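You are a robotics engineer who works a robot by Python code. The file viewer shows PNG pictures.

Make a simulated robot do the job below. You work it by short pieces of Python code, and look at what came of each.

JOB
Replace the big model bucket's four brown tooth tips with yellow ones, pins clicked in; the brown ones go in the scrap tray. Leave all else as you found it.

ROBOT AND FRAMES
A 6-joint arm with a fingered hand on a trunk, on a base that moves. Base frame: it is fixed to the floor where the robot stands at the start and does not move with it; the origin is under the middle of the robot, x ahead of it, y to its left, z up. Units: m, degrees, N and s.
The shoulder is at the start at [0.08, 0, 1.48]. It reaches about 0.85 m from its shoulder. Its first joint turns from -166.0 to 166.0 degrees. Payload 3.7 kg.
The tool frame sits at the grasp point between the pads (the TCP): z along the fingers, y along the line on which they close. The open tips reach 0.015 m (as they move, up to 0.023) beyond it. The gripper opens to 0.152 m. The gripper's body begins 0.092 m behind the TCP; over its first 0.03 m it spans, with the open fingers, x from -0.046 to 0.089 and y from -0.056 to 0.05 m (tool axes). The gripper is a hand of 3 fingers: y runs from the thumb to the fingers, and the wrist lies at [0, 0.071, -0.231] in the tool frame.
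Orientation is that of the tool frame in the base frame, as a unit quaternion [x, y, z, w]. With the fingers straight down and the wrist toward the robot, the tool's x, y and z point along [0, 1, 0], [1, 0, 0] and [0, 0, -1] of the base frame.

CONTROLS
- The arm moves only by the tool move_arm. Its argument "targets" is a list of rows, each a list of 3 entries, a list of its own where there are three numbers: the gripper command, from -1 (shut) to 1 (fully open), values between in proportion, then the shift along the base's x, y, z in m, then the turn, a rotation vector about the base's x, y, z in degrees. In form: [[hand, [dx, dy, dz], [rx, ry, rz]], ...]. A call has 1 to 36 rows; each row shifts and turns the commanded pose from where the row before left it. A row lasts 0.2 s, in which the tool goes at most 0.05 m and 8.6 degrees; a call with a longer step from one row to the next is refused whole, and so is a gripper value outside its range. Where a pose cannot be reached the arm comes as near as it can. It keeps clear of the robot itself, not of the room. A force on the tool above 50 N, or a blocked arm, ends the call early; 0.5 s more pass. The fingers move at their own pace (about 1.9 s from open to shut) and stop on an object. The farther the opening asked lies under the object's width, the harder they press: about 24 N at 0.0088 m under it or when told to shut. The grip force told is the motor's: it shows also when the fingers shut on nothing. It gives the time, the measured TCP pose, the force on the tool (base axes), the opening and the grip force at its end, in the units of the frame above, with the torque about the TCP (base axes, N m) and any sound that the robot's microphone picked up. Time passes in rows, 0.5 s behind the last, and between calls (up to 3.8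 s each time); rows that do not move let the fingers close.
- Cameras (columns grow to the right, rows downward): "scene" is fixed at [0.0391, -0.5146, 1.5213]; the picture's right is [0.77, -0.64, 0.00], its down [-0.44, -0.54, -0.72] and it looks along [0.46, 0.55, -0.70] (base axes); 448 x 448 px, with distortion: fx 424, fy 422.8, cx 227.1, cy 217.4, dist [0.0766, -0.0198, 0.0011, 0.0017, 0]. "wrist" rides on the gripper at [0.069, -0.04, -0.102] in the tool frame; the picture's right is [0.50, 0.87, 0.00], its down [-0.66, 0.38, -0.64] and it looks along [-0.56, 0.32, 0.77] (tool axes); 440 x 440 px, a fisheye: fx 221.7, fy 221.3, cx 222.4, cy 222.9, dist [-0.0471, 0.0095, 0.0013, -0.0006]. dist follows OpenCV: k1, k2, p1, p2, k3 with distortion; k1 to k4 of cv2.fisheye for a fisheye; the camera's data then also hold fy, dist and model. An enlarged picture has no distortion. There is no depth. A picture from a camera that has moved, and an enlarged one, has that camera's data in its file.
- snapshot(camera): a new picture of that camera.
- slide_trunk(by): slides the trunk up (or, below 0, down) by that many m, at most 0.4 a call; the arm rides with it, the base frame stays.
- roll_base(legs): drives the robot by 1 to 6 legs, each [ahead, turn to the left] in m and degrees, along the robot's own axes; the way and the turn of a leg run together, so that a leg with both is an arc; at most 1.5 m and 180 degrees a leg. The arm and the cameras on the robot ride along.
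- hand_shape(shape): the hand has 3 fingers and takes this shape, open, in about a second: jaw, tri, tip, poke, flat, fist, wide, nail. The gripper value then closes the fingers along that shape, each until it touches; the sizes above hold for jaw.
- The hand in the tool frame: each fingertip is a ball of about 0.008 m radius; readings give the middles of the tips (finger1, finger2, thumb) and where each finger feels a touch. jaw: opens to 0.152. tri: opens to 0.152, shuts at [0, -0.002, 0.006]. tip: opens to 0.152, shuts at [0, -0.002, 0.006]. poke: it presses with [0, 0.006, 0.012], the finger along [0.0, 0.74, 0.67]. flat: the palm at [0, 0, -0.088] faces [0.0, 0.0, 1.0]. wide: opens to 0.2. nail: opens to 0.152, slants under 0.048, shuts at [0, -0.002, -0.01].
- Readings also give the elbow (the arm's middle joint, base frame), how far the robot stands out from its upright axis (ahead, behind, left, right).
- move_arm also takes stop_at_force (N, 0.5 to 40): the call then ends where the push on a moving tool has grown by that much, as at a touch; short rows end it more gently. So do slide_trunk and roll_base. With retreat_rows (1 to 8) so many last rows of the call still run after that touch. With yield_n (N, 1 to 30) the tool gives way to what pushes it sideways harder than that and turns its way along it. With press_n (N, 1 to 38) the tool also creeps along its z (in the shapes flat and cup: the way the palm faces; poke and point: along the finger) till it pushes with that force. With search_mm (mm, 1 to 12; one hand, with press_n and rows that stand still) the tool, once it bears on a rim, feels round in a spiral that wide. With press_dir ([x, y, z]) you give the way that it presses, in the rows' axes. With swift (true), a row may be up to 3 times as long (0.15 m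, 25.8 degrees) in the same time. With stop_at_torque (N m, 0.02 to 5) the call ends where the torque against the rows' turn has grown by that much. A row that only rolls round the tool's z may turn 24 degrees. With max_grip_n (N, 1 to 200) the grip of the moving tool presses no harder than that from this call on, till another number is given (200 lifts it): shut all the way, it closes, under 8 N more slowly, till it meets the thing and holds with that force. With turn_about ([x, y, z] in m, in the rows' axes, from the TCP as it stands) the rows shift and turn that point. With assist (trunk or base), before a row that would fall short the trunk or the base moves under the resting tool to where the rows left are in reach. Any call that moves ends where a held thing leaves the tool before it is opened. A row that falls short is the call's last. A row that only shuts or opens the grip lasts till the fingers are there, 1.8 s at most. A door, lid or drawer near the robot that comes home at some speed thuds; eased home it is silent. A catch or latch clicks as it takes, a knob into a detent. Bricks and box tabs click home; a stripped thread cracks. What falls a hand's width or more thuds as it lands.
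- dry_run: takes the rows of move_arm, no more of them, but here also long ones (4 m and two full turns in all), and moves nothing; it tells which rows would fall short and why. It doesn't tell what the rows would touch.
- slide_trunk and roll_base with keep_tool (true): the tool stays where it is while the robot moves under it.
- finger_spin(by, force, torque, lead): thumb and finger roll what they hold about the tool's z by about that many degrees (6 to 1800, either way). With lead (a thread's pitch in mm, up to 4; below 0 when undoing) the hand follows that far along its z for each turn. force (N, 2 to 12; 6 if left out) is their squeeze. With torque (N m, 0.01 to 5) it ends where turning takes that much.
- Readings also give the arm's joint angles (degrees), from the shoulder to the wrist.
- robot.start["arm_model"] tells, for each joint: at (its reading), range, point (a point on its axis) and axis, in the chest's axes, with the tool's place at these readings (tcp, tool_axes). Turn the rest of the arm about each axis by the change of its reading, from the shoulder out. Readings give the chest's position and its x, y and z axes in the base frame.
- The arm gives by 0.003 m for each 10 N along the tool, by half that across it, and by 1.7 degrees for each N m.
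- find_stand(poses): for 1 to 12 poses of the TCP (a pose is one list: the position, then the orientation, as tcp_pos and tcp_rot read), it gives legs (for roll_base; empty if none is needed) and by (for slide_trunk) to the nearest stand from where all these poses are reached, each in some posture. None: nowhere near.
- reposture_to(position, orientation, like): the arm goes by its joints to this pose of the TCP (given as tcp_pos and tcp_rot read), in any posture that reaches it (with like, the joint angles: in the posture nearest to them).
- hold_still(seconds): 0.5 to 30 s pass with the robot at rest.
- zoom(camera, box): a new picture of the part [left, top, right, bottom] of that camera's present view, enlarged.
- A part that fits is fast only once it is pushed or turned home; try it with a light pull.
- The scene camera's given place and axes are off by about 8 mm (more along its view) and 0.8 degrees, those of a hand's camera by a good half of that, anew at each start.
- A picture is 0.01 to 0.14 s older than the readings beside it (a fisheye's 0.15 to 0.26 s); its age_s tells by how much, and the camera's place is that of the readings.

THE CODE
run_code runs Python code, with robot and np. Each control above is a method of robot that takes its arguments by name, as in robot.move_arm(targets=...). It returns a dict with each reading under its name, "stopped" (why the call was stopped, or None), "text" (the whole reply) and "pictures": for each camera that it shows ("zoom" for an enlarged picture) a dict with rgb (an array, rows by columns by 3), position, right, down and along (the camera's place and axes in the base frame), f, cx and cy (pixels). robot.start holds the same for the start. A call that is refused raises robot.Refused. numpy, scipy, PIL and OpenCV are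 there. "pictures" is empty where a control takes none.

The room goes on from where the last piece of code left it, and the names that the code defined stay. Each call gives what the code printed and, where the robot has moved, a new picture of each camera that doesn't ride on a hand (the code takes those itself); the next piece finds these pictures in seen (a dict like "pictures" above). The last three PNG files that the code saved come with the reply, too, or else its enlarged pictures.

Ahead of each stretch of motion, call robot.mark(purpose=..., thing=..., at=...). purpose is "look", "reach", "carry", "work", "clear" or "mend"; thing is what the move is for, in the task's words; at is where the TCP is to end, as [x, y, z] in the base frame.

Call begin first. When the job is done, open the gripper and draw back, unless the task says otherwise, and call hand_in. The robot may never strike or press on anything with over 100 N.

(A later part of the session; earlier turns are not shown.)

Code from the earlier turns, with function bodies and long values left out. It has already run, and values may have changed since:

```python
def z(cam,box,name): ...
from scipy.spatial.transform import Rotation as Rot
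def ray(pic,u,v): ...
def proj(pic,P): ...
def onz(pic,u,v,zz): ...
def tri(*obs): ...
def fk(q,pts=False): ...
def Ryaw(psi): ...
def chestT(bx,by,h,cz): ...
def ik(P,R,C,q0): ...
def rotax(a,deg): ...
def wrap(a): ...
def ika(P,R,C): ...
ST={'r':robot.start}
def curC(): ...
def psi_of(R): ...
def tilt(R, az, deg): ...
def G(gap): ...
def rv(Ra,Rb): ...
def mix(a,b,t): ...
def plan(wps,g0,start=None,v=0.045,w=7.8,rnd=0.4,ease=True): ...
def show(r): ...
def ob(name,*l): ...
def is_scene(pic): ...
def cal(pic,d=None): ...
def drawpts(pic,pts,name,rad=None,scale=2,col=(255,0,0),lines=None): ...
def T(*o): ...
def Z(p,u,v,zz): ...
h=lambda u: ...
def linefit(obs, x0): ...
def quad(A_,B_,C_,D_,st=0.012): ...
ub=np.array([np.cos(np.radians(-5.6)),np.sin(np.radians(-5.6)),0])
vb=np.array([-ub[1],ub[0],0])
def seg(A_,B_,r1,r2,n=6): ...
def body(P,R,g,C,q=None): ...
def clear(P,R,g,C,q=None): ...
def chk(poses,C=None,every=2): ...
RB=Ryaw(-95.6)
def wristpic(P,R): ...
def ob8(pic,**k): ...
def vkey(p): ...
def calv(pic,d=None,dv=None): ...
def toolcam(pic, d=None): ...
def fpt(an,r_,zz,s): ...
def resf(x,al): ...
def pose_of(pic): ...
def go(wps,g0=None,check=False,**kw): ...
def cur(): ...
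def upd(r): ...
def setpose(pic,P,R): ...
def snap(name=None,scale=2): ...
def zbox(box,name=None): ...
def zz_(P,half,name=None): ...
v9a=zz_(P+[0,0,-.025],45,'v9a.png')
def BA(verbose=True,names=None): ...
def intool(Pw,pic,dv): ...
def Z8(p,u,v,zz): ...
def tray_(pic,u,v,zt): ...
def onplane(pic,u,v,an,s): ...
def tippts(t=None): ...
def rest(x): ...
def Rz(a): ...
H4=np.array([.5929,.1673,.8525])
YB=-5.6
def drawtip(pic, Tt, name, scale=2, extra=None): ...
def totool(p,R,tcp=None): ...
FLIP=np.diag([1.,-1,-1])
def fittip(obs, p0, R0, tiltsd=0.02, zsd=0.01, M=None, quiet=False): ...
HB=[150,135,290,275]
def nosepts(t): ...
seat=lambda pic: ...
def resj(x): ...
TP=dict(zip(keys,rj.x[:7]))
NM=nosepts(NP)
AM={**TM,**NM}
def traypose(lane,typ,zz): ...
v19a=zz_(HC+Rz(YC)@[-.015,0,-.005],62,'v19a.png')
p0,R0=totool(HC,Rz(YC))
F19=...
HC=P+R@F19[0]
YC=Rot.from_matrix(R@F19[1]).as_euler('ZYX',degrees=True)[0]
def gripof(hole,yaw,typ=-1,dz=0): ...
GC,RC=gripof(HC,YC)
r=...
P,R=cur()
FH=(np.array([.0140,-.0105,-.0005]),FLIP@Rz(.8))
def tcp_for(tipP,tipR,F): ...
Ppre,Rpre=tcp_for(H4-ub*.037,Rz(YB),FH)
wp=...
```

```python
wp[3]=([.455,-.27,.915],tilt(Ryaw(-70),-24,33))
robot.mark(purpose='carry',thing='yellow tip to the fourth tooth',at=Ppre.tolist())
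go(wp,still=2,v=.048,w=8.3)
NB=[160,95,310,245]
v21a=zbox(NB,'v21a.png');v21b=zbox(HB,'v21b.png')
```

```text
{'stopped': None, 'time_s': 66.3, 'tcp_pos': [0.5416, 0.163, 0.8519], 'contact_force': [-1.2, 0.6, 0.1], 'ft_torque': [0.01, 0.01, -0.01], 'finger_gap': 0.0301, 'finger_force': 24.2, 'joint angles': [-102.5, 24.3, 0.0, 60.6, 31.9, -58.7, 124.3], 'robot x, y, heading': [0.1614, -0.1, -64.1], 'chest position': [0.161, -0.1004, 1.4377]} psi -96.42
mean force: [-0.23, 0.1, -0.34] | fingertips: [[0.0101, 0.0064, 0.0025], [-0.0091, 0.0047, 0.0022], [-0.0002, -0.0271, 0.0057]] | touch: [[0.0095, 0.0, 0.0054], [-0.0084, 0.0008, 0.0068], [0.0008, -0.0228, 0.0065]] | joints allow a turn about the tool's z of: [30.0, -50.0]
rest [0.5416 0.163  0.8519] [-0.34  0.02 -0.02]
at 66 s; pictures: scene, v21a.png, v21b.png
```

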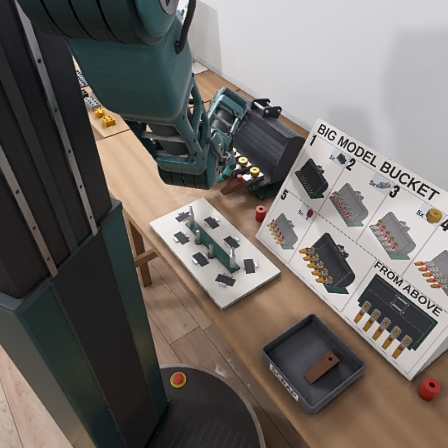

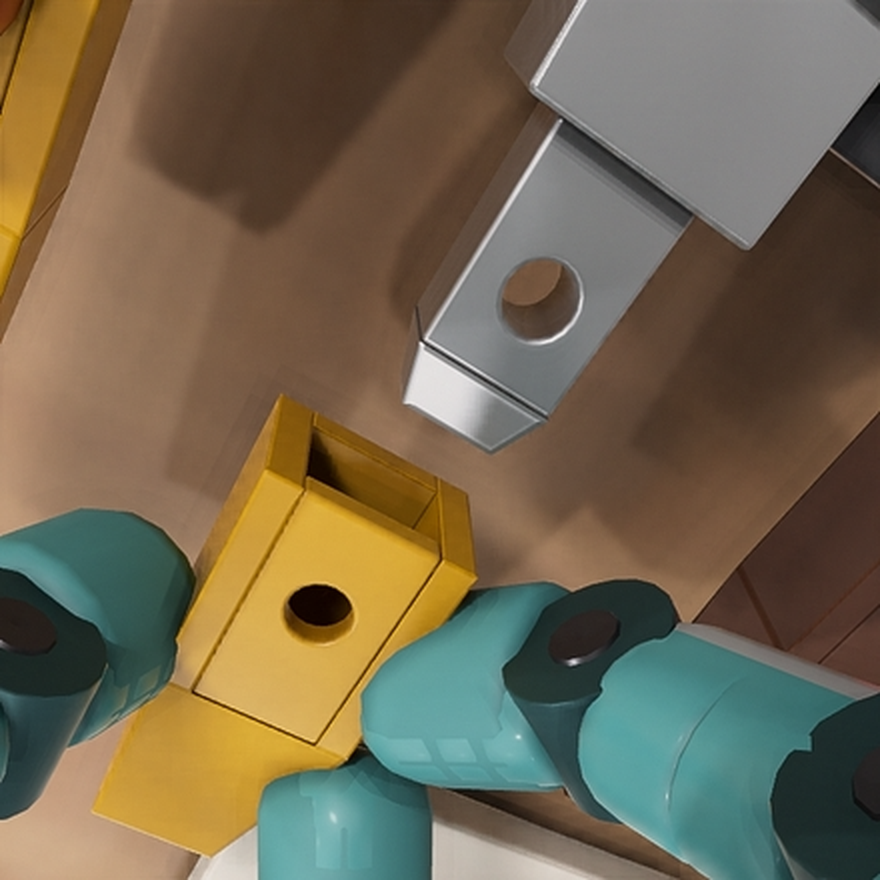

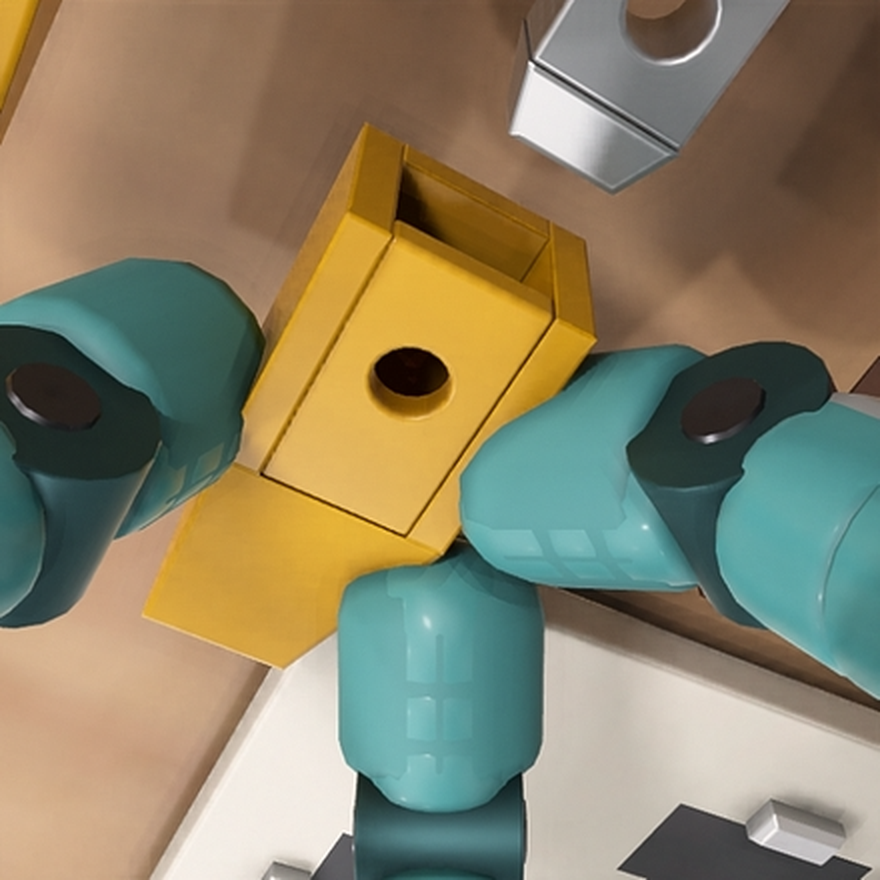

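```python
FT=fittip([(v21b,dict(hole=(411,385),rtL=(350,211),rtR=(597,342),rbL=(367,122),rbR=(585,240),mtR=(443,557),ptL=(143,615),ptR=(283,669))),
 (v21a,dict(hole=(320,616),rtL=(267,469),rtR=(477,577),rbL=(282,394),rbR=(468,494),ptL=(93,811),ptR=(208,857)))],*FH,tiltsd=.1)
p0,R0=totool(H4,Rz(YB));print(p0*1000)
FN=fittip([(v21a,dict(bL=(531,90),bR=(748,251),nh=(540,301),nL=(423,340),nR=(550,417),kL=(404,403),kR=(493,452))),(v21b,dict(nL=(531,61),nR=(680,152),kL=(510,134),kR=(612,192)))],p0,R0,tiltsd=.005,zsd=.001,M=NM)
def rel(FT,FN):
    # tip in the seated frame
    p=FN[1].T@(FT[0]-FN[0]);R=FN[1].T@FT[1];m=p+R@[TP['xr'],0,-TP['H']/2]
    print('tip hole mm',(p*1000).round(2),'mouth off (y,z)',((m-[0,0,-TP['H']/2])*1000).round(2),'ypr',Rot.from_matrix(R).as_euler('ZYX',degrees=True).round(2))
rel(FT,FN)
```

```text
pos mm [ 15.81 -11.8    0.11] ypr [ 1.67 -0.95 -0.87] sd [0.14 0.09 0.29] [0.25 0.17 0.11] res [ 0.5 -0.9 -1.   1.   0.3 -1.1  0.1  0.6  0.9  0.6 -0.2 -0.9 -0.7 -0.1 -0.1  0.2  0.  -0.7 -0.5  0.5  0.3  0.7  0.1 -0.1  0.  -0.1 -1.2 -0.   1.6
  0.1 -0.1  0.2  0.1]
[ 50.4971 -10.0083  -0.643 ]
pos mm [50.31 -9.74 -0.29] ypr [ 0.07 -0.06  0.32] sd [0.08 0.1  0.34] [0.27 0.27 0.21] res [ 0.4  0.7  0.8 -0.5 -1.4  0.2 -0.9 -0.3 -1.5 -0.2  0.4  0.3 -1.2  1.2  0.3 -1.2  0.1 -1.3  1.   0.2  0.9  1.2 -0.1  0.3  0.4]
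tip hole mm [-34.5    2.11  -0.37] mouth off (y,z) [-23.04   2.24  -0.19] ypr [ 1.6  -0.89 -1.18]
at 66 s; pictures: none, as the robot has not moved
```

```python
def insert_plan(FT,FN,bias=(.25,-.4,-.8)):
    P,R=cur();Nw=P+R@FN[0];NR=R@FN[1]
    NR=Rz(Rot.from_matrix(NR).as_euler('ZYX',degrees=True)[0])
    Rd=NR@Rot.from_euler('ZYX',bias,degrees=True).as_matrix()
    Pe,Re=tcp_for(Nw,Rd,FT);return Pe,Re,NR[:,0]
Pe,Re,ax=insert_plan(FT,FN);print(Pe,psi_of(Re),ax,np.degrees(rv(cur()[1],Re)))
robot.mark(purpose='work',thing='yellow tip onto the fourth tooth',at=Pe.tolist())
P,R=cur()
rows=[[-1,(Pe-ax*.030-P).tolist(),np.degrees(rv(R,Re)).tolist()]]+[[-1,(ax*.003).tolist(),[0,0,0]]]*3+[[-1,(ax*.004).tolist(),[0,0,0]]]*4+[[-1,(ax*.002).tolist(),[0,0,0]]]*4
r=upd(robot.move_arm(targets=rows,stop_at_force=5));show(r);print('left',(Pe-cur()[0])@ax)
v22b=zbox(HB,'v22b.png')
```

```text
[0.5754 0.1575 0.8524] -97.76764947289142 [ 0.9939 -0.1106 -0.    ] [ 0.4629  0.5223 -1.3458]
{'stopped': None, 'time_s': 69.2, 'tcp_pos': [0.5768, 0.1575, 0.8518], 'contact_force': [-3.1, -1.6, 0.5], 'ft_torque': [-0.01, 0.05, -0.04], 'finger_gap': 0.0303, 'finger_force': 23.5, 'joint angles': [-98.9, 30.5, 0.0, 49.7, 35.2, -56.5, 119.2], 'robot x, y, heading': [0.1614, -0.1, -64.1], 'chest position': [0.1611, -0.101, 1.4378]} psi -97.8
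fingertips: [[0.0101, 0.0064, 0.0025], [-0.0091, 0.0047, 0.0022], [-0.0002, -0.0271, 0.0057]] | touch: [[0.0093, -0.0003, 0.006], [-0.0089, 0.0001, 0.0063], [-0.0002, -0.0217, 0.0062]] | joints allow a turn about the tool's z of: [30.0, -30.0]
left -0.0013638018236750062
at 69 s; pictures: scene, v22b.png
```

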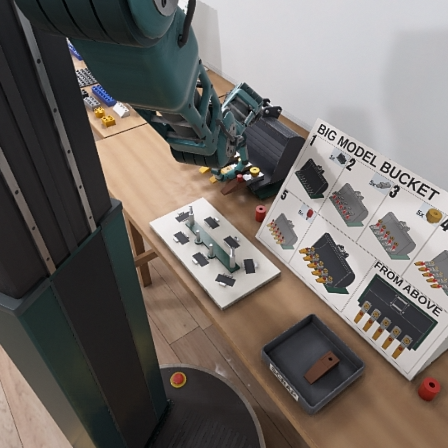

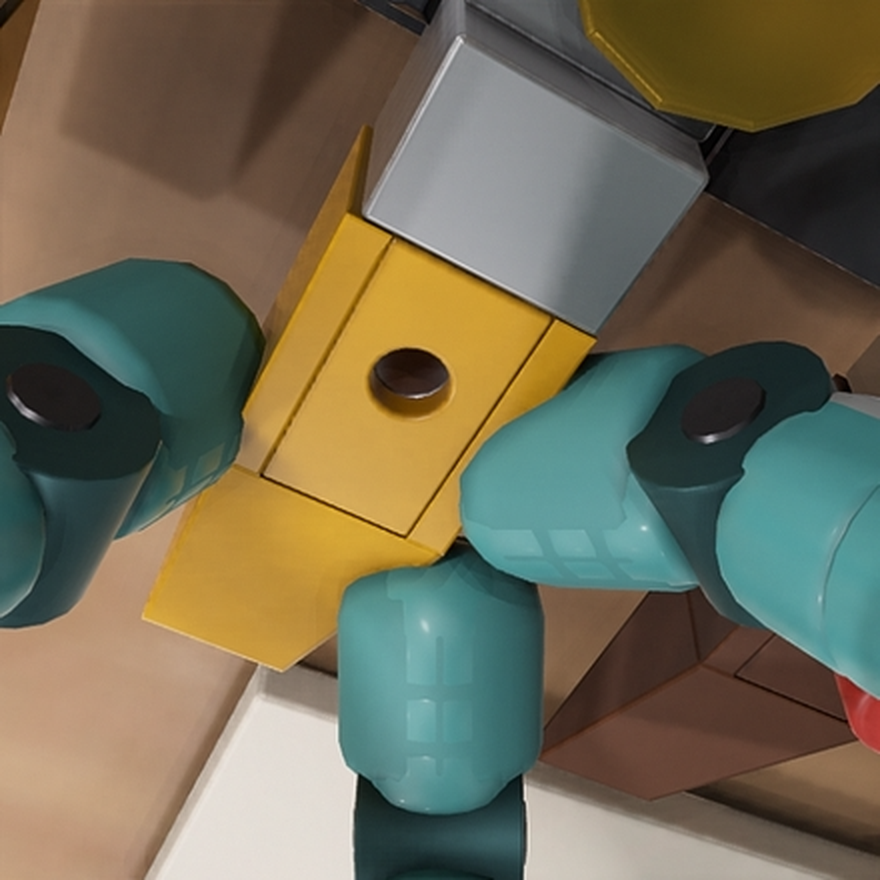

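```python
HT={k:H4+vb*.0517*(4-k) for k in range(1,6)};print(HT)
P,R=cur()
robot.mark(purpose='clear',thing='yellow tip on the fourth tooth',at=(P+[0,0,.04]).tolist())
r=upd(robot.move_arm(targets=[[G(.042),(-ax*.0006).tolist(),[0,0,0]],[G(.042),[0,0,0],[0,0,0]]]));ST['g']=G(.042);show(r)
v23b=zbox(HB,'v23b.png')
PG5=HT[5]+[0,0,.0168]
robot.mark(purpose='reach',thing='pin of the fifth tooth',at=PG5.tolist())
P,R=cur()
go([(P+[0,0,.048],R),(PG5+[0,0,.032],RB,G(.025)),(PG5+[0,0,.016],RB,G(.025))],v=.025,still=2)
v24a=zz_(HT[5]+[0,0,.008],45,'v24a.png')
```

```text
{1: array([0.608 , 0.3217, 0.8525]), 2: array([0.603 , 0.2702, 0.8525]), 3: array([0.5979, 0.2188, 0.8525]), 4: array([0.5929, 0.1673, 0.8525]), 5: array([0.5879, 0.1158, 0.8525])}
{'stopped': None, 'time_s': 70.9, 'tcp_pos': [0.5785, 0.1579, 0.8519], 'contact_force': [-0.8, 0.0, 0.3], 'ft_torque': [0.02, -0.05, 0.0], 'finger_gap': 0.0433, 'finger_force': 0.0, 'joint angles': [-98.9, 30.5, 0.0, 49.5, 35.3, -56.2, 118.9], 'robot x, y, heading': [0.1614, -0.1001, -64.1], 'chest position': [0.1624, -0.1, 1.4401]} psi -97.8
fingertips: [[0.0239, 0.0135, 0.0052], [-0.0236, 0.0142, 0.0045], [-0.0003, -0.0307, 0.0063]] | joints allow a turn about the tool's z of: [30.0, -30.0]
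{'stopped': None, 'time_s': 72.6, 'tcp_pos': [0.5863, 0.1156, 0.885], 'contact_force': [0.0, 0.4, 0.0], 'ft_torque': [0.02, 0.03, 0.05], 'finger_gap': 0.0243, 'finger_force': 0.0, 'joint angles': [-93.7, 25.4, 0.0, 65.8, 34.3, -69.3, 118.9], 'robot x, y, heading': [0.1614, -0.1, -64.1], 'chest position': [0.1625, -0.1004, 1.4401]} psi -95.5
mean force: [0.42, -0.32, -0.5] | fingertips: [[0.0145, 0.0089, 0.0056], [-0.0162, 0.0092, 0.0051], [0.0001, -0.0185, 0.005]] | joints allow a turn about the tool's z of: [40.0, -60.0]
rest [0.5863 0.1156 0.885 ] [ 0.11 -0.01  0.1 ]
at 73 s; pictures: scene, v23b.png, v24a.png
```

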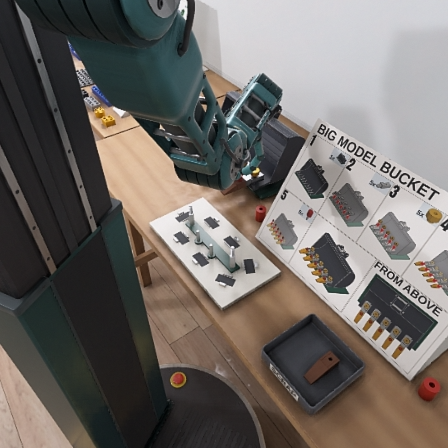

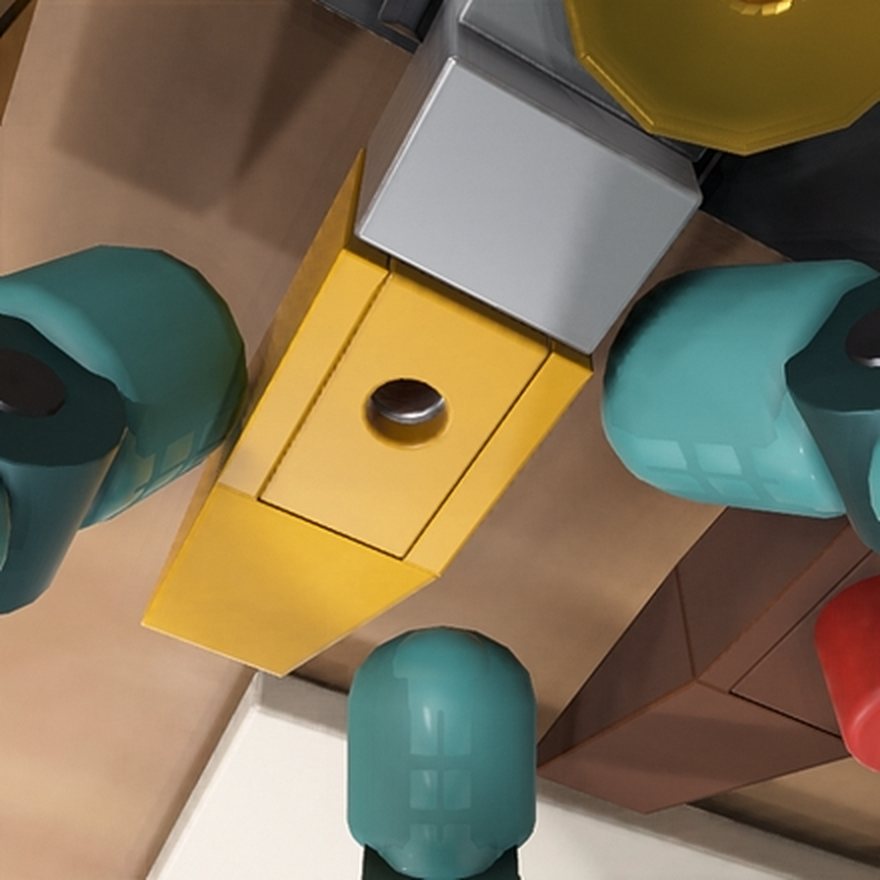

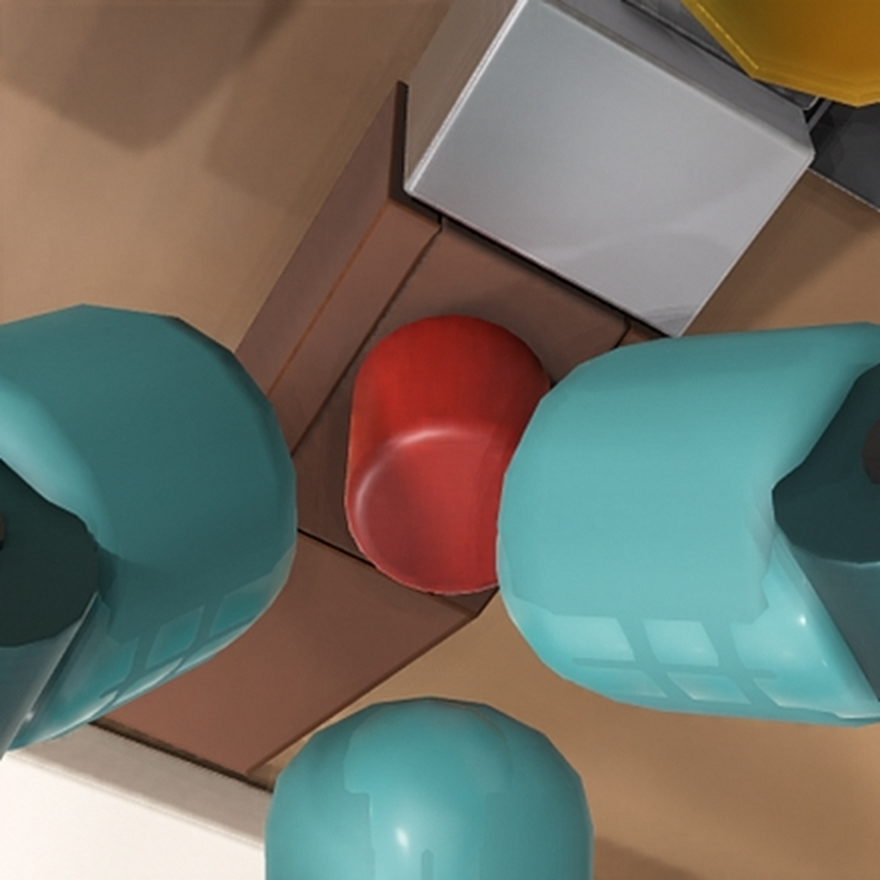

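```python
AM['pin']=np.array([0,0,.0135])
p0,R0=totool(HT[5],Rz(YB));print(p0*1000)
F=fittip([(v24a,dict(bL=(405,190),bR=(679,339),cR=(814,152),rtL=(389,197),rbL=(399,82),mtR=(479,614),pin=(452,517)))],p0,R0,tiltsd=.005,zsd=.001,M=AM)
P,R=cur()
r=go([(P+R@[F[0][0]-.0005,F[0][1],.004],R),(P+R@[F[0][0]-.0005,F[0][1],F[0][2]-.0168],R)],v=.005,stop_at_force=2)
r=upd(robot.move_arm(targets=[[-1,[0,0,.0005 if r['stopped'] else 0],[0,0,0]],[-1,[0,0,0],[0,0,0]]]));ST['g']=-1;show(r)
PB=[175,150,265,240]
v25a=zbox(PB,'v25a.png')
```

```text
[ 1.5273 -0.3298 32.5006]
pos mm [ 1.3   0.81 32.36] ypr [ 0.12 -0.63  0.  ] sd [0.16 0.12 0.37] [0.22 0.29 0.19] res [ 2.   0.6 -0.1 -1.4  0.3 -0.4  0.2  0.7 -0.6  0.4 -0.3  2.2 -1.2 -1.8  0.4  2.2 -0.1]
{'stopped': None, 'time_s': 73.9, 'tcp_pos': [0.588, 0.1159, 0.8701], 'contact_force': [-0.3, 0.2, 0.0], 'ft_torque': [0.03, 0.03, 0.04], 'finger_gap': 0.0249, 'finger_force': 0.1, 'joint angles': [-93.6, 26.2, 0.0, 61.2, 35.2, -66.2, 116.5], 'robot x, y, heading': [0.1614, -0.1001, -64.1], 'chest position': [0.1624, -0.1001, 1.4401]} psi -95.5
fingertips: [[0.0177, 0.0103, 0.0057], [-0.0182, 0.0105, 0.0055], [0.0002, -0.0206, 0.0065]] | joints allow a turn about the tool's z of: [40.0, -50.0]
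rest [0.588  0.1159 0.8701] [0. 0. 0.]
{'stopped': None, 'time_s': 75.6, 'tcp_pos': [0.5891, 0.1151, 0.8705], 'contact_force': [0.1, 0.3, 0.4], 'ft_torque': [0.01, 0.01, -0.01], 'finger_gap': 0.0097, 'finger_force': 19.6, 'joint angles': [-93.6, 26.2, 0.0, 61.0, 35.2, -66.1, 116.4], 'robot x, y, heading': [0.1614, -0.1001, -64.1], 'chest position': [0.1628, -0.0999, 1.4401]} psi -95.5
mean force: [0.39, -0.02, 0.29] | fingertips: [[0.0096, 0.0056, 0.0066], [-0.0123, 0.0067, 0.0059], [-0.0011, -0.011, 0.0054]] | touch: [[0.0055, 0.0036, 0.0058], [-0.0076, 0.0032, 0.0053], [-0.0008, -0.0059, 0.005]] | joints allow a turn about the tool's z of: [40.0, -50.0]
at 76 s; pictures: scene, v25a.png
```

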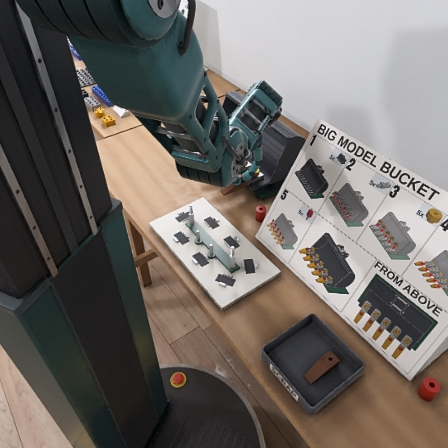

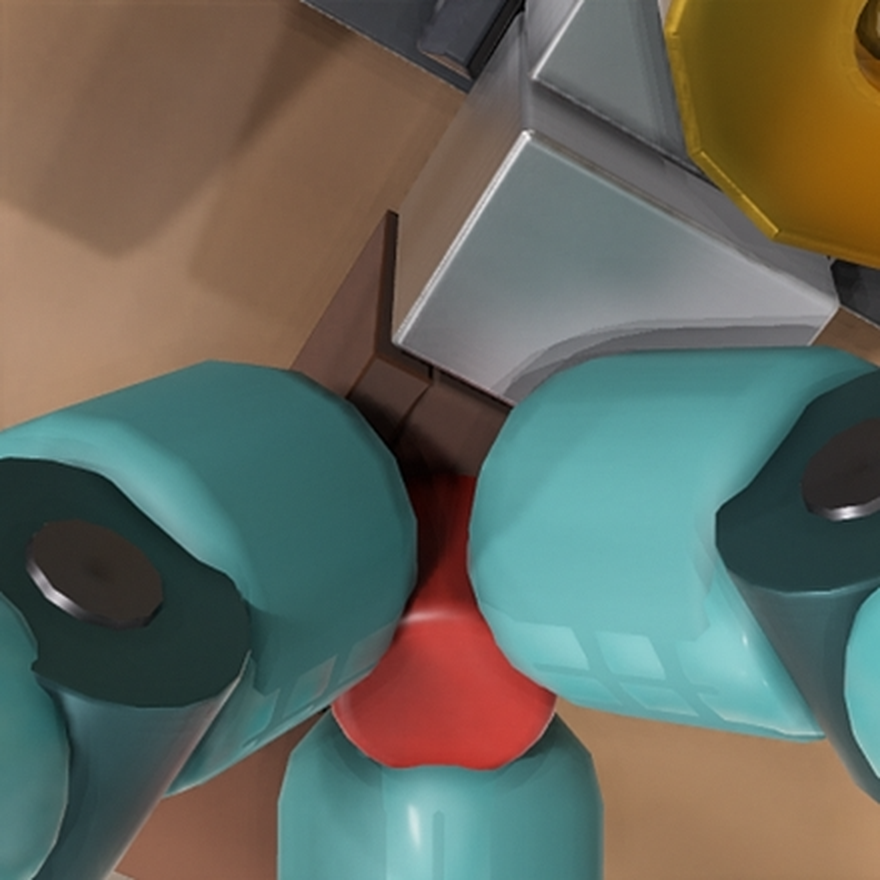

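```python
P,R=cur()
robot.mark(purpose='work',thing='pin of the fifth tooth',at=(P+[0,0,.022]).tolist())
r=upd(robot.move_arm(targets=[[-1,[0,0,.002],[0,0,0]]]*2+[[-1,[0,0,.005],[0,0,0]]]*4,stop_at_force=25));show(r)
if not r['stopped']:
    robot.mark(purpose='carry',thing='pin to the fourth tooth',at=(HT[4]+[0,0,.045]).tolist())
    P2,R2=cur()
    go([((P2+HT[4]+[0,0,.045])/2+[0,0,.006],R2),(HT[4]+[0.0008,0,.045],R2)],v=.02,still=2)
    v26a=zbox([175,140,265,230],'v26a.png')
```

```text
{'stopped': None, 'time_s': 77.2, 'tcp_pos': [0.5886, 0.1157, 0.8934], 'contact_force': [0.2, -0.2, 0.4], 'ft_torque': [0.01, -0.03, 0.0], 'finger_gap': 0.0096, 'finger_force': 24.1, 'joint angles': [-93.7, 25.6, 0.0, 67.6, 33.9, -70.9, 120.0], 'robot x, y, heading': [0.1614, -0.1, -64.1], 'chest position': [0.1621, -0.1002, 1.4401]} psi -95.5
fingertips: [[0.0098, 0.0058, 0.005], [-0.0123, 0.0067, 0.0059], [-0.0011, -0.011, 0.0054]] | touch: [[0.0047, 0.0037, 0.0053], [-0.0069, 0.004, 0.0059], [-0.0015, -0.0062, 0.0051]] | joints allow a turn about the tool's z of: [40.0, -60.0] | heard: pop
{'stopped': None, 'time_s': 78.6, 'tcp_pos': [0.5946, 0.1662, 0.8993], 'contact_force': [-0.1, 0.7, 0.2], 'ft_torque': [-0.03, -0.03, 0.0], 'finger_gap': 0.0096, 'finger_force': 24.2, 'joint angles': [-98.7, 32.5, 0.0, 56.3, 33.1, -64.5, 122.0], 'robot x, y, heading': [0.1614, -0.1001, -64.1], 'chest position': [0.1623, -0.1002, 1.4401]} psi -95.5
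mean force: [0.28, 0.18, -0.39] | fingertips: [[0.0098, 0.0058, 0.005], [-0.0123, 0.0067, 0.0059], [-0.0011, -0.011, 0.0054]] | touch: [[0.0054, 0.0028, 0.0058], [-0.0066, 0.0041, 0.0064], [-0.001, -0.0064, 0.0058]] | joints allow a turn about the tool's z of: [30.0, -40.0]
rest [0.5946 0.1662 0.8993] [-0.11  0.12  0.  ]
at 79 s; pictures: scene, v26a.png
```

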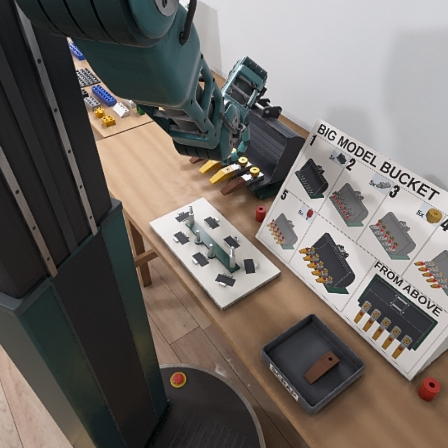

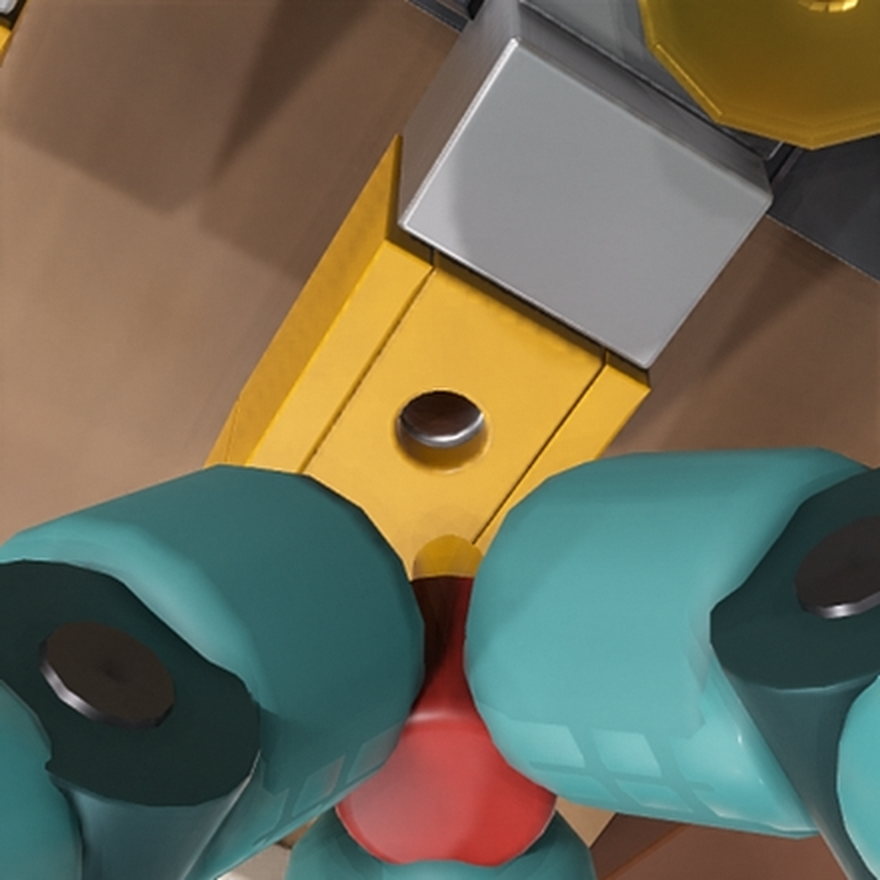

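```python
p0,R0=totool(HT[4],Rz(YB));print(p0*1000)
F=fittip([(v26a,dict(hole=(441,431),rtL=(386,238),rtR=(650,386),rbL=(399,134),bL=(400,223),bR=(648,369),cL=(515,38),cR=(774,201)))],p0,R0,tiltsd=.005,zsd=.001,M=AM)
Fb=fittip([(v26a,dict(bL=(400,223),bR=(648,369),cL=(515,38),cR=(774,201)))],F[0],R0,tiltsd=.005,zsd=.0002,M=AM)
print('pin end',tray_(v26a,447,564,.029),'top',tray_(v26a,447,795,.0035),'ref',tray_(v9a,468,482,.028),tray_(v9a,467,715,.0025))
print(np.mean(ST['r']['fingertips'],0))
```

```text
[-1.7976 -0.9319 46.8   ]
pos mm [-0.16 -0.42 45.38] ypr [-0.8  -0.52 -0.35] sd [0.17 0.14 0.45] [0.31 0.34 0.27] res [-0.1 -1.3 -0.7 -1.8 -0.9 -0.1 -2.2  1.5  1.4  3.4  0.6  0.7  2.   0.3 -0.3 -2.  -1.2  1.8 -1.4]
pos mm [-0.18 -0.69 45.34] ypr [-1.31 -0.19 -0.13] sd [0.1  0.15 0.19] [0.29 0.3  0.39] res [ 0.5  2.2 -1.1  0.5  2.1 -0.7 -1.3 -1.9 -0.5  0.7 -0.2]
pin end [-0.0011  0.0009  0.029 ] top [-0.001   0.0012  0.0035] ref [0.0004 0.0001 0.028 ] [0.0006 0.0003 0.0025]
[-0.0012  0.0005  0.0054]
at 79 s; pictures: none, as the robot has not moved
```

```python
P,R=cur();Pe=P+R@[.0006,-.0011,F[0][2]-.0165]
robot.mark(purpose='work',thing='pin into the fourth tooth',at=Pe.tolist())
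rows=[[-1,(R@[.0006,-.0011,.005]).tolist(),[0,0,0]]]+[[-1,(R@[0,0,.004]).tolist(),[0,0,0]]]*5+[[-1,(R@[0,0,.002]).tolist(),[0,0,0]]]*5
r=upd(robot.move_arm(targets=rows,stop_at_force=14));show(r);print('left',cur()[0][2]-Pe[2])
v27a=zbox(PB,'v27a.png')
```

```text
{'stopped': None, 'time_s': 81.3, 'tcp_pos': [0.5951, 0.1697, 0.8682], 'contact_force': [-1.5, -0.8, 11.6], 'ft_torque': [-0.06, 0.07, -0.01], 'finger_gap': 0.0097, 'finger_force': 24.3, 'joint angles': [-98.8, 35.0, 0.0, 44.7, 36.0, -56.9, 116.1], 'robot x, y, heading': [0.1614, -0.1001, -64.1], 'chest position': [0.1584, -0.1011, 1.438]} psi -95.5
fingertips: [[0.0098, 0.0058, 0.005], [-0.0103, 0.0066, 0.0043], [-0.0001, -0.0097, 0.0048]] | touch: [[0.0046, 0.0029, 0.0059], [-0.0065, 0.0058, 0.0063], [-0.0006, -0.0055, 0.0052]] | joints allow a turn about the tool's z of: [40.0, -20.0] | heard: snap
left -0.002220657969633666
at 81 s; pictures: scene, v27a.png
```

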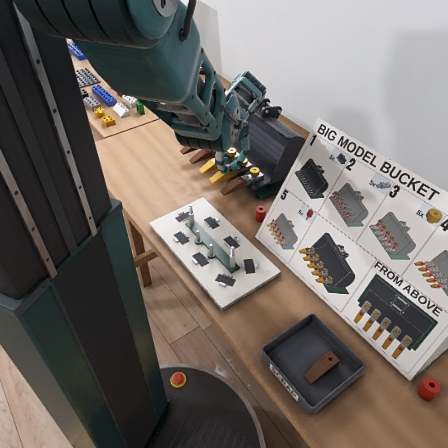

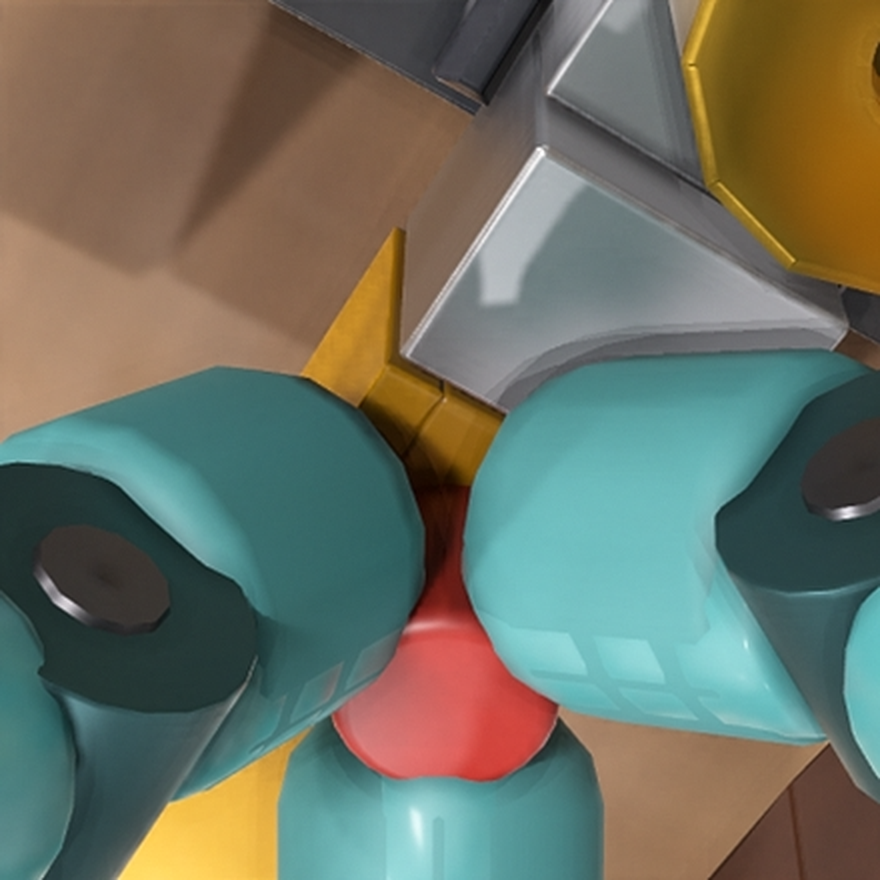

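```python
r=upd(robot.move_arm(targets=[[-1,[0,-.0004,.002],[0,0,0]],[-1,[0,0,.0015],[0,0,0]],[-1,[0,0,0],[0,0,0]],[-1,[0,0,0],[0,0,0]]]));show(r)
r=upd(robot.move_arm(targets=[[-1,[0,0,.0004],[0,0,0]]]*8,stop_at_force=max(2.,r['contact_force'][2]+2)));show(r)
v28a=zbox(PB,'v28a.png')
```

```text
{'stopped': None, 'time_s': 82.6, 'tcp_pos': [0.595, 0.1694, 0.8684], 'contact_force': [-1.0, 0.0, 4.7], 'ft_torque': [-0.02, 0.01, 0.02], 'finger_gap': 0.0097, 'finger_force': 24.1, 'joint angles': [-98.7, 34.6, 0.0, 45.6, 35.8, -57.3, 116.4], 'robot x, y, heading': [0.1614, -0.1, -64.1], 'chest position': [0.1622, -0.1009, 1.4384]} psi -95.5
mean force: [-0.29, 0.67, 4.75] | fingertips: [[0.0098, 0.0058, 0.005], [-0.0103, 0.0066, 0.0043], [-0.0001, -0.0097, 0.0048]] | touch: [[0.0046, 0.0025, 0.0052], [-0.0073, 0.004, 0.0062], [-0.0003, -0.0057, 0.0051]] | joints allow a turn about the tool's z of: [40.0, -20.0]
{'stopped': None, 'time_s': 84.7, 'tcp_pos': [0.594, 0.1665, 0.8681], 'contact_force': [1.0, 1.6, -1.0], 'ft_torque': [0.03, -0.03, -0.05], 'finger_gap': 0.0097, 'finger_force': 23.8, 'joint angles': [-98.7, 34.2, 0.0, 46.7, 35.5, -57.9, 116.9], 'robot x, y, heading': [0.1614, -0.1001, -64.1], 'chest position': [0.1631, -0.1001, 1.439]} psi -95.62
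fingertips: [[0.0098, 0.0058, 0.005], [-0.0103, 0.0066, 0.0043], [0.0004, -0.011, 0.0053]] | touch: [[0.0052, 0.0035, 0.0047], [-0.006, 0.0036, 0.0051], [-0.0011, -0.0059, 0.0052]] | joints allow a turn about the tool's z of: [30.0, -20.0]
at 85 s; pictures: scene, v28a.png
```

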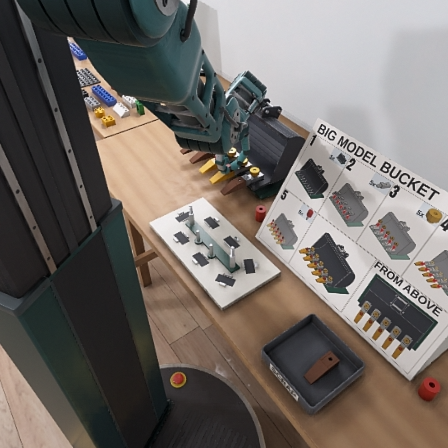

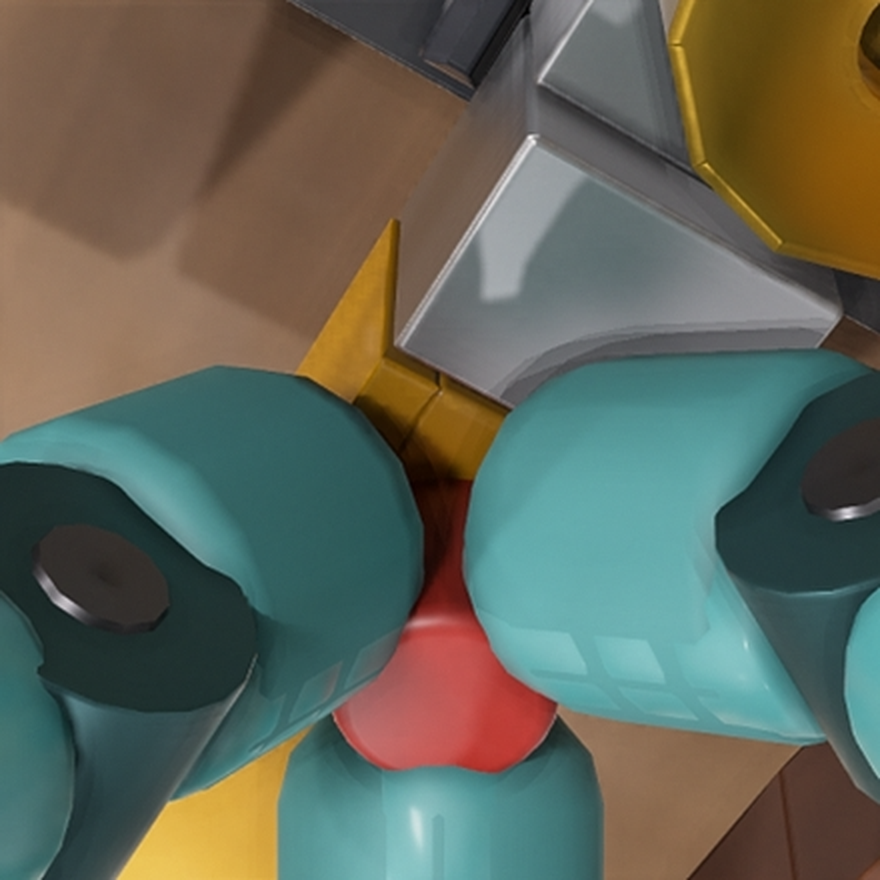

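```python
r=upd(robot.move_arm(targets=[[-1,[0,0,.0006],[0,0,0]]]*2+[[-1,[0,0,0],[0,0,0]]]*3));show(r)
if 'pop' not in r['text'] and r['mean force'][2]<-1.5:
    robot.mark(purpose='clear',thing='pin in the fourth tooth',at=(cur()[0]+[0,0,.03]).tolist())
    r=upd(robot.move_arm(targets=[[G(.024),[0,0,-.0005],[0,0,0]],[G(.024),[0,0,0],[0,0,0]]]));ST['g']=G(.024);show(r)
    v29a=zbox(PB,'v29a.png')
    G5,RG=gripof(HT[5],YB)
    robot.mark(purpose='reach',thing='brown tip of the fifth tooth',at=G5.tolist())
    P,R=cur()
    go([(P+[0,0,.028],R,G(.03)),(G5+[0,0.005,.042],RG,G(.044)),(G5+[0,0,.028],RG,G(.044))],v=.025,still=2)
    v30a=zz_(HT[5]+[-.012,0,0],62,'v30a.png')
```

```text
{'stopped': None, 'time_s': 86.2, 'tcp_pos': [0.594, 0.1665, 0.8682], 'contact_force': [1.4, 0.8, -1.8], 'ft_torque': [-0.02, 0.03, -0.01], 'finger_gap': 0.0097, 'finger_force': 24.2, 'joint angles': [-98.7, 34.2, 0.0, 46.6, 35.6, -57.9, 116.9], 'robot x, y, heading': [0.1614, -0.1001, -64.1], 'chest position': [0.1631, -0.1001, 1.439]} psi -95.62
mean force: [1.12, 0.92, -1.98] | fingertips: [[0.0098, 0.0058, 0.005], [-0.0103, 0.0066, 0.0043], [0.0004, -0.011, 0.0053]] | touch: [[0.005, 0.0021, 0.0048], [-0.0069, 0.0036, 0.005], [-0.0018, -0.0064, 0.0051]] | joints allow a turn about the tool's z of: [30.0, -20.0]
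{'stopped': None, 'time_s': 87.6, 'tcp_pos': [0.5933, 0.1678, 0.87], 'contact_force': [0.3, 0.1, 0.1], 'ft_torque': [0.0, 0.0, 0.0], 'finger_gap': 0.0252, 'finger_force': 0.2, 'joint angles': [-98.7, 34.2, 0.0, 46.8, 35.5, -58.0, 117.0], 'robot x, y, heading': [0.1614, -0.1001, -64.1], 'chest position': [0.1627, -0.1005, 1.439]} psi -95.62
fingertips: [[0.0171, 0.0101, 0.0064], [-0.0182, 0.0101, 0.0055], [-0.0003, -0.0196, 0.006]] | joints allow a turn about the tool's z of: [30.0, -20.0]
{'stopped': None, 'time_s': 89.1, 'tcp_pos': [0.5738, 0.1088, 0.881], 'contact_force': [-0.2, -1.2, 0.4], 'ft_torque': [0.01, 0.03, 0.0], 'finger_gap': 0.0443, 'finger_force': 0.1, 'joint angles': [-93.9, 22.4, 0.0, 70.0, 33.5, -69.7, 120.7], 'robot x, y, heading': [0.1614, -0.1, -64.1], 'chest position': [0.163, -0.1002, 1.439]} psi -96.54
mean force: [0.47, 0.03, -0.37] | fingertips: [[0.0257, 0.0147, 0.0056], [-0.0257, 0.0145, 0.0063], [-0.0012, -0.0298, 0.0064]] | joints allow a turn about the tool's z of: [40.0, -70.0]
rest [0.5738 0.1088 0.881 ] [-0.11  0.01 -0.14]
at 89 s; pictures: scene, v29a.png, v30a.png
```

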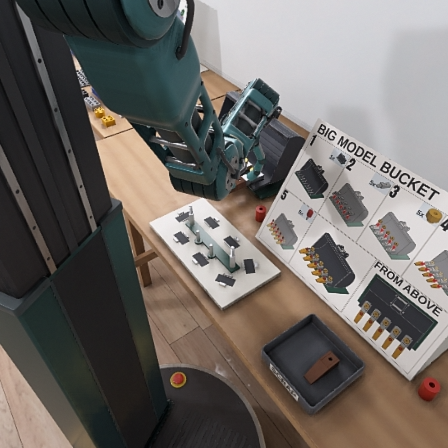

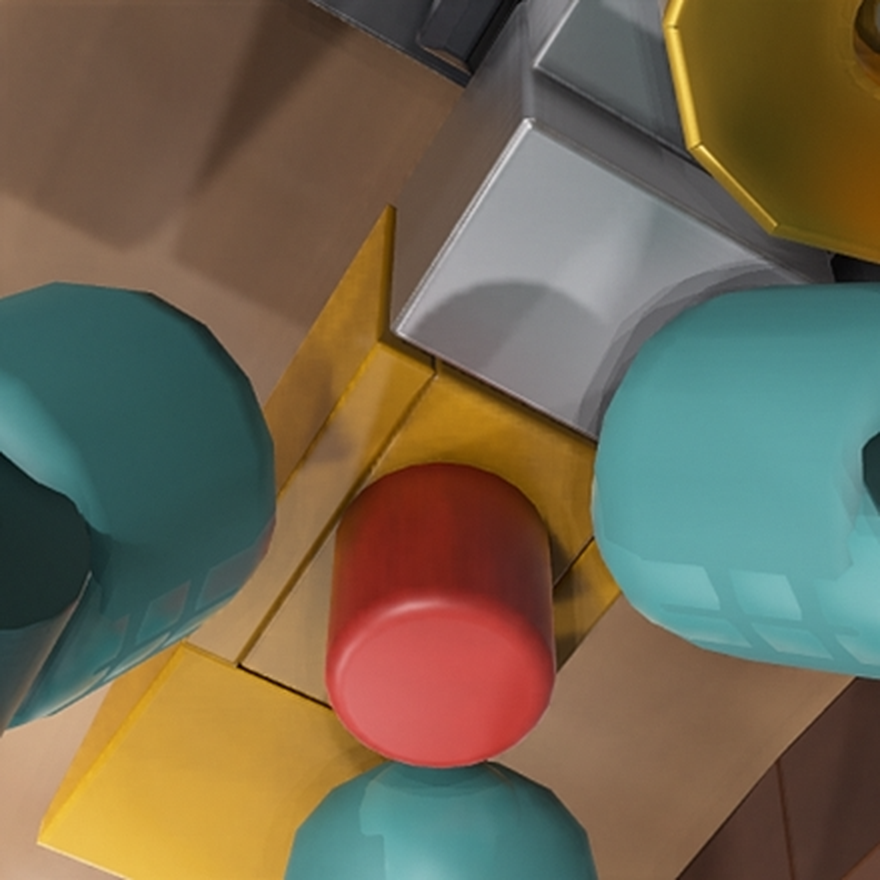

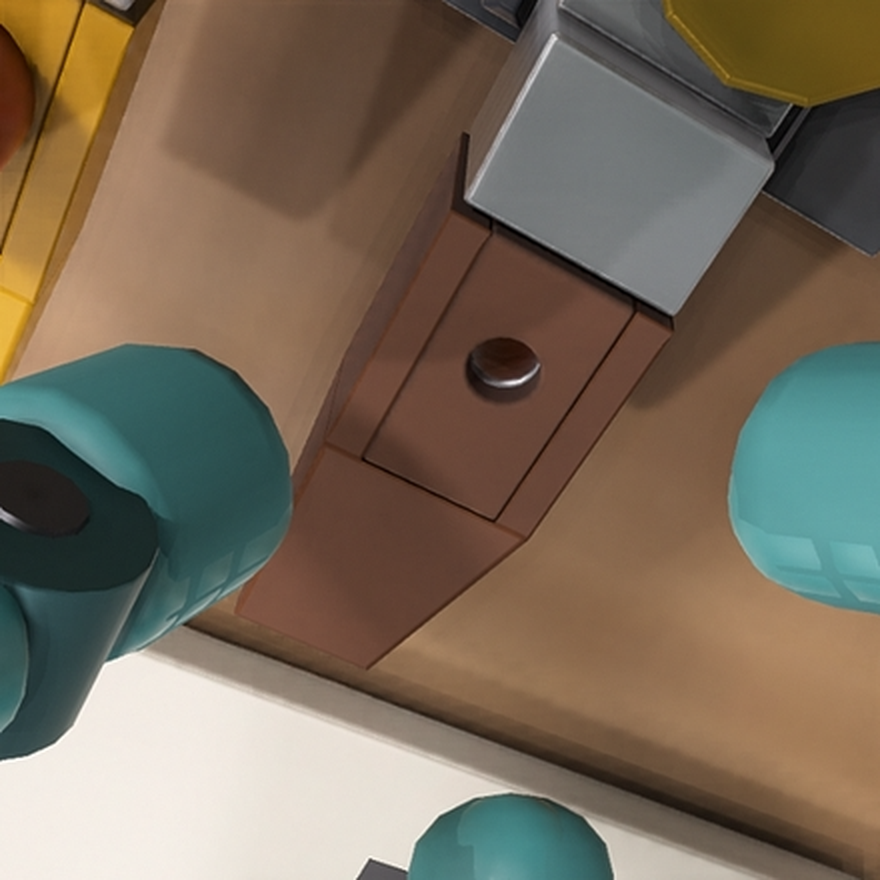

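```python
p0,R0=totool(HT[5],Rz(YB));print(p0*1000)
F=fittip([(v30a,dict(hole=(504,371),rtL=(451,207),rtR=(674,329),mtL=(324,441),mtR=(527,540),ptL=(235,613),ptR=(369,669),rbL=(464,131),bL=(466,200),bR=(674,317),cL=(555,33),cR=(776,163)))],p0,R0,tiltsd=.01,zsd=.001,M=AM)
P,R=cur();d=F[0]-[.0135,-.0095,-.0015]
r=go([(P+R@[d[0],d[1],.010],R),(P+R@d,R)],v=.006,stop_at_force=3)
if not r['stopped']:
    r=upd(robot.move_arm(targets=[[-1,[0,0,0],[0,0,0]]]));ST['g']=-1;show(r)
    P,R=cur();side=np.clip(np.array(r['contact_force'])@vb*.0003,-.0015,.0015)
    robot.mark(purpose='work',thing='brown tip of the fifth tooth',at=(P-ub*.033).tolist())
    rows=[[-1,(-ub*.003+vb*side).tolist(),[0,0,0]]]+[[-1,(-ub*.005).tolist(),[0,0,0]]]*6
    r=upd(robot.move_arm(targets=rows,stop_at_force=20));show(r)
    v31a=zbox(NB,'v31a.png')
```

```text
[13.158  -8.6581 28.4843]
pos mm [13.51 -8.61 28.35] ypr [ 1.06 -2.02 -0.19] sd [0.13 0.09 0.34] [0.3  0.22 0.11] res [ 0.  -0.8  0.1 -0.1 -0.1  0.1  0.2  0.4  0.9 -0.7 -0.1  0.2 -0.3  0.8 -0.3 -0.3 -0.5  0.4 -0.1 -0.7  0.7 -0.6 -0.6  1.5 -0.5  3.5 -0.1]
{'stopped': None, 'time_s': 91.0, 'tcp_pos': [0.5729, 0.1087, 0.8496], 'contact_force': [-0.2, 0.4, -0.4], 'ft_torque': [0.0, 0.0, -0.02], 'finger_gap': 0.0443, 'finger_force': 0.1, 'joint angles': [-93.8, 23.3, 0.0, 61.6, 35.3, -63.6, 116.1], 'robot x, y, heading': [0.1614, -0.1001, -64.1], 'chest position': [0.1626, -0.1005, 1.439]} psi -96.54
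fingertips: [[0.0257, 0.0147, 0.0056], [-0.0257, 0.0145, 0.0063], [-0.0012, -0.0298, 0.0064]] | joints allow a turn about the tool's z of: [40.0, -50.0]
rest [0.5729 0.1087 0.8496] [-0.11  0.01  0.  ]
{'stopped': None, 'time_s': 92.3, 'tcp_pos': [0.5729, 0.1086, 0.8496], 'contact_force': [1.1, -0.4, -0.1], 'ft_torque': [0.0, 0.02, -0.01], 'finger_gap': 0.0293, 'finger_force': 24.0, 'joint angles': [-93.8, 23.3, 0.0, 61.6, 35.2, -63.6, 116.1], 'robot x, y, heading': [0.1614, -0.1001, -64.1], 'chest position': [0.1626, -0.1004, 1.439]} psi -96.54
mean force: [-0.1, 0.17, 0.07] | fingertips: [[0.0152, 0.0094, 0.006], [-0.0146, 0.0074, 0.0061], [0.0003, -0.0269, 0.0061]] | touch: [[0.0148, 0.0025, 0.0059], [-0.0139, 0.0023, 0.0051], [0.0004, -0.0211, 0.0057]] | joints allow a turn about the tool's z of: [40.0, -50.0]
{'stopped': None, 'time_s': 94.2, 'tcp_pos': [0.5419, 0.1113, 0.8521], 'contact_force': [-0.3, -0.1, 0.4], 'ft_torque': [0.01, 0.02, 0.01], 'finger_gap': 0.0299, 'finger_force': 23.9, 'joint angles': [-96.4, 17.9, 0.0, 70.5, 33.5, -65.0, 120.6], 'robot x, y, heading': [0.1614, -0.1, -64.1], 'chest position': [0.1627, -0.1005, 1.439]} psi -96.54
fingertips: [[0.0093, 0.0055, 0.0025], [-0.0091, 0.0055, 0.0016], [-0.0003, -0.0281, 0.0056]] | touch: [[0.0087, 0.0004, 0.0044], [-0.0081, -0.0016, 0.0079], [0.0003, -0.0228, 0.0067]] | joints allow a turn about the tool's z of: [40.0, -80.0]
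at 94 s; pictures: scene, v31a.png
```

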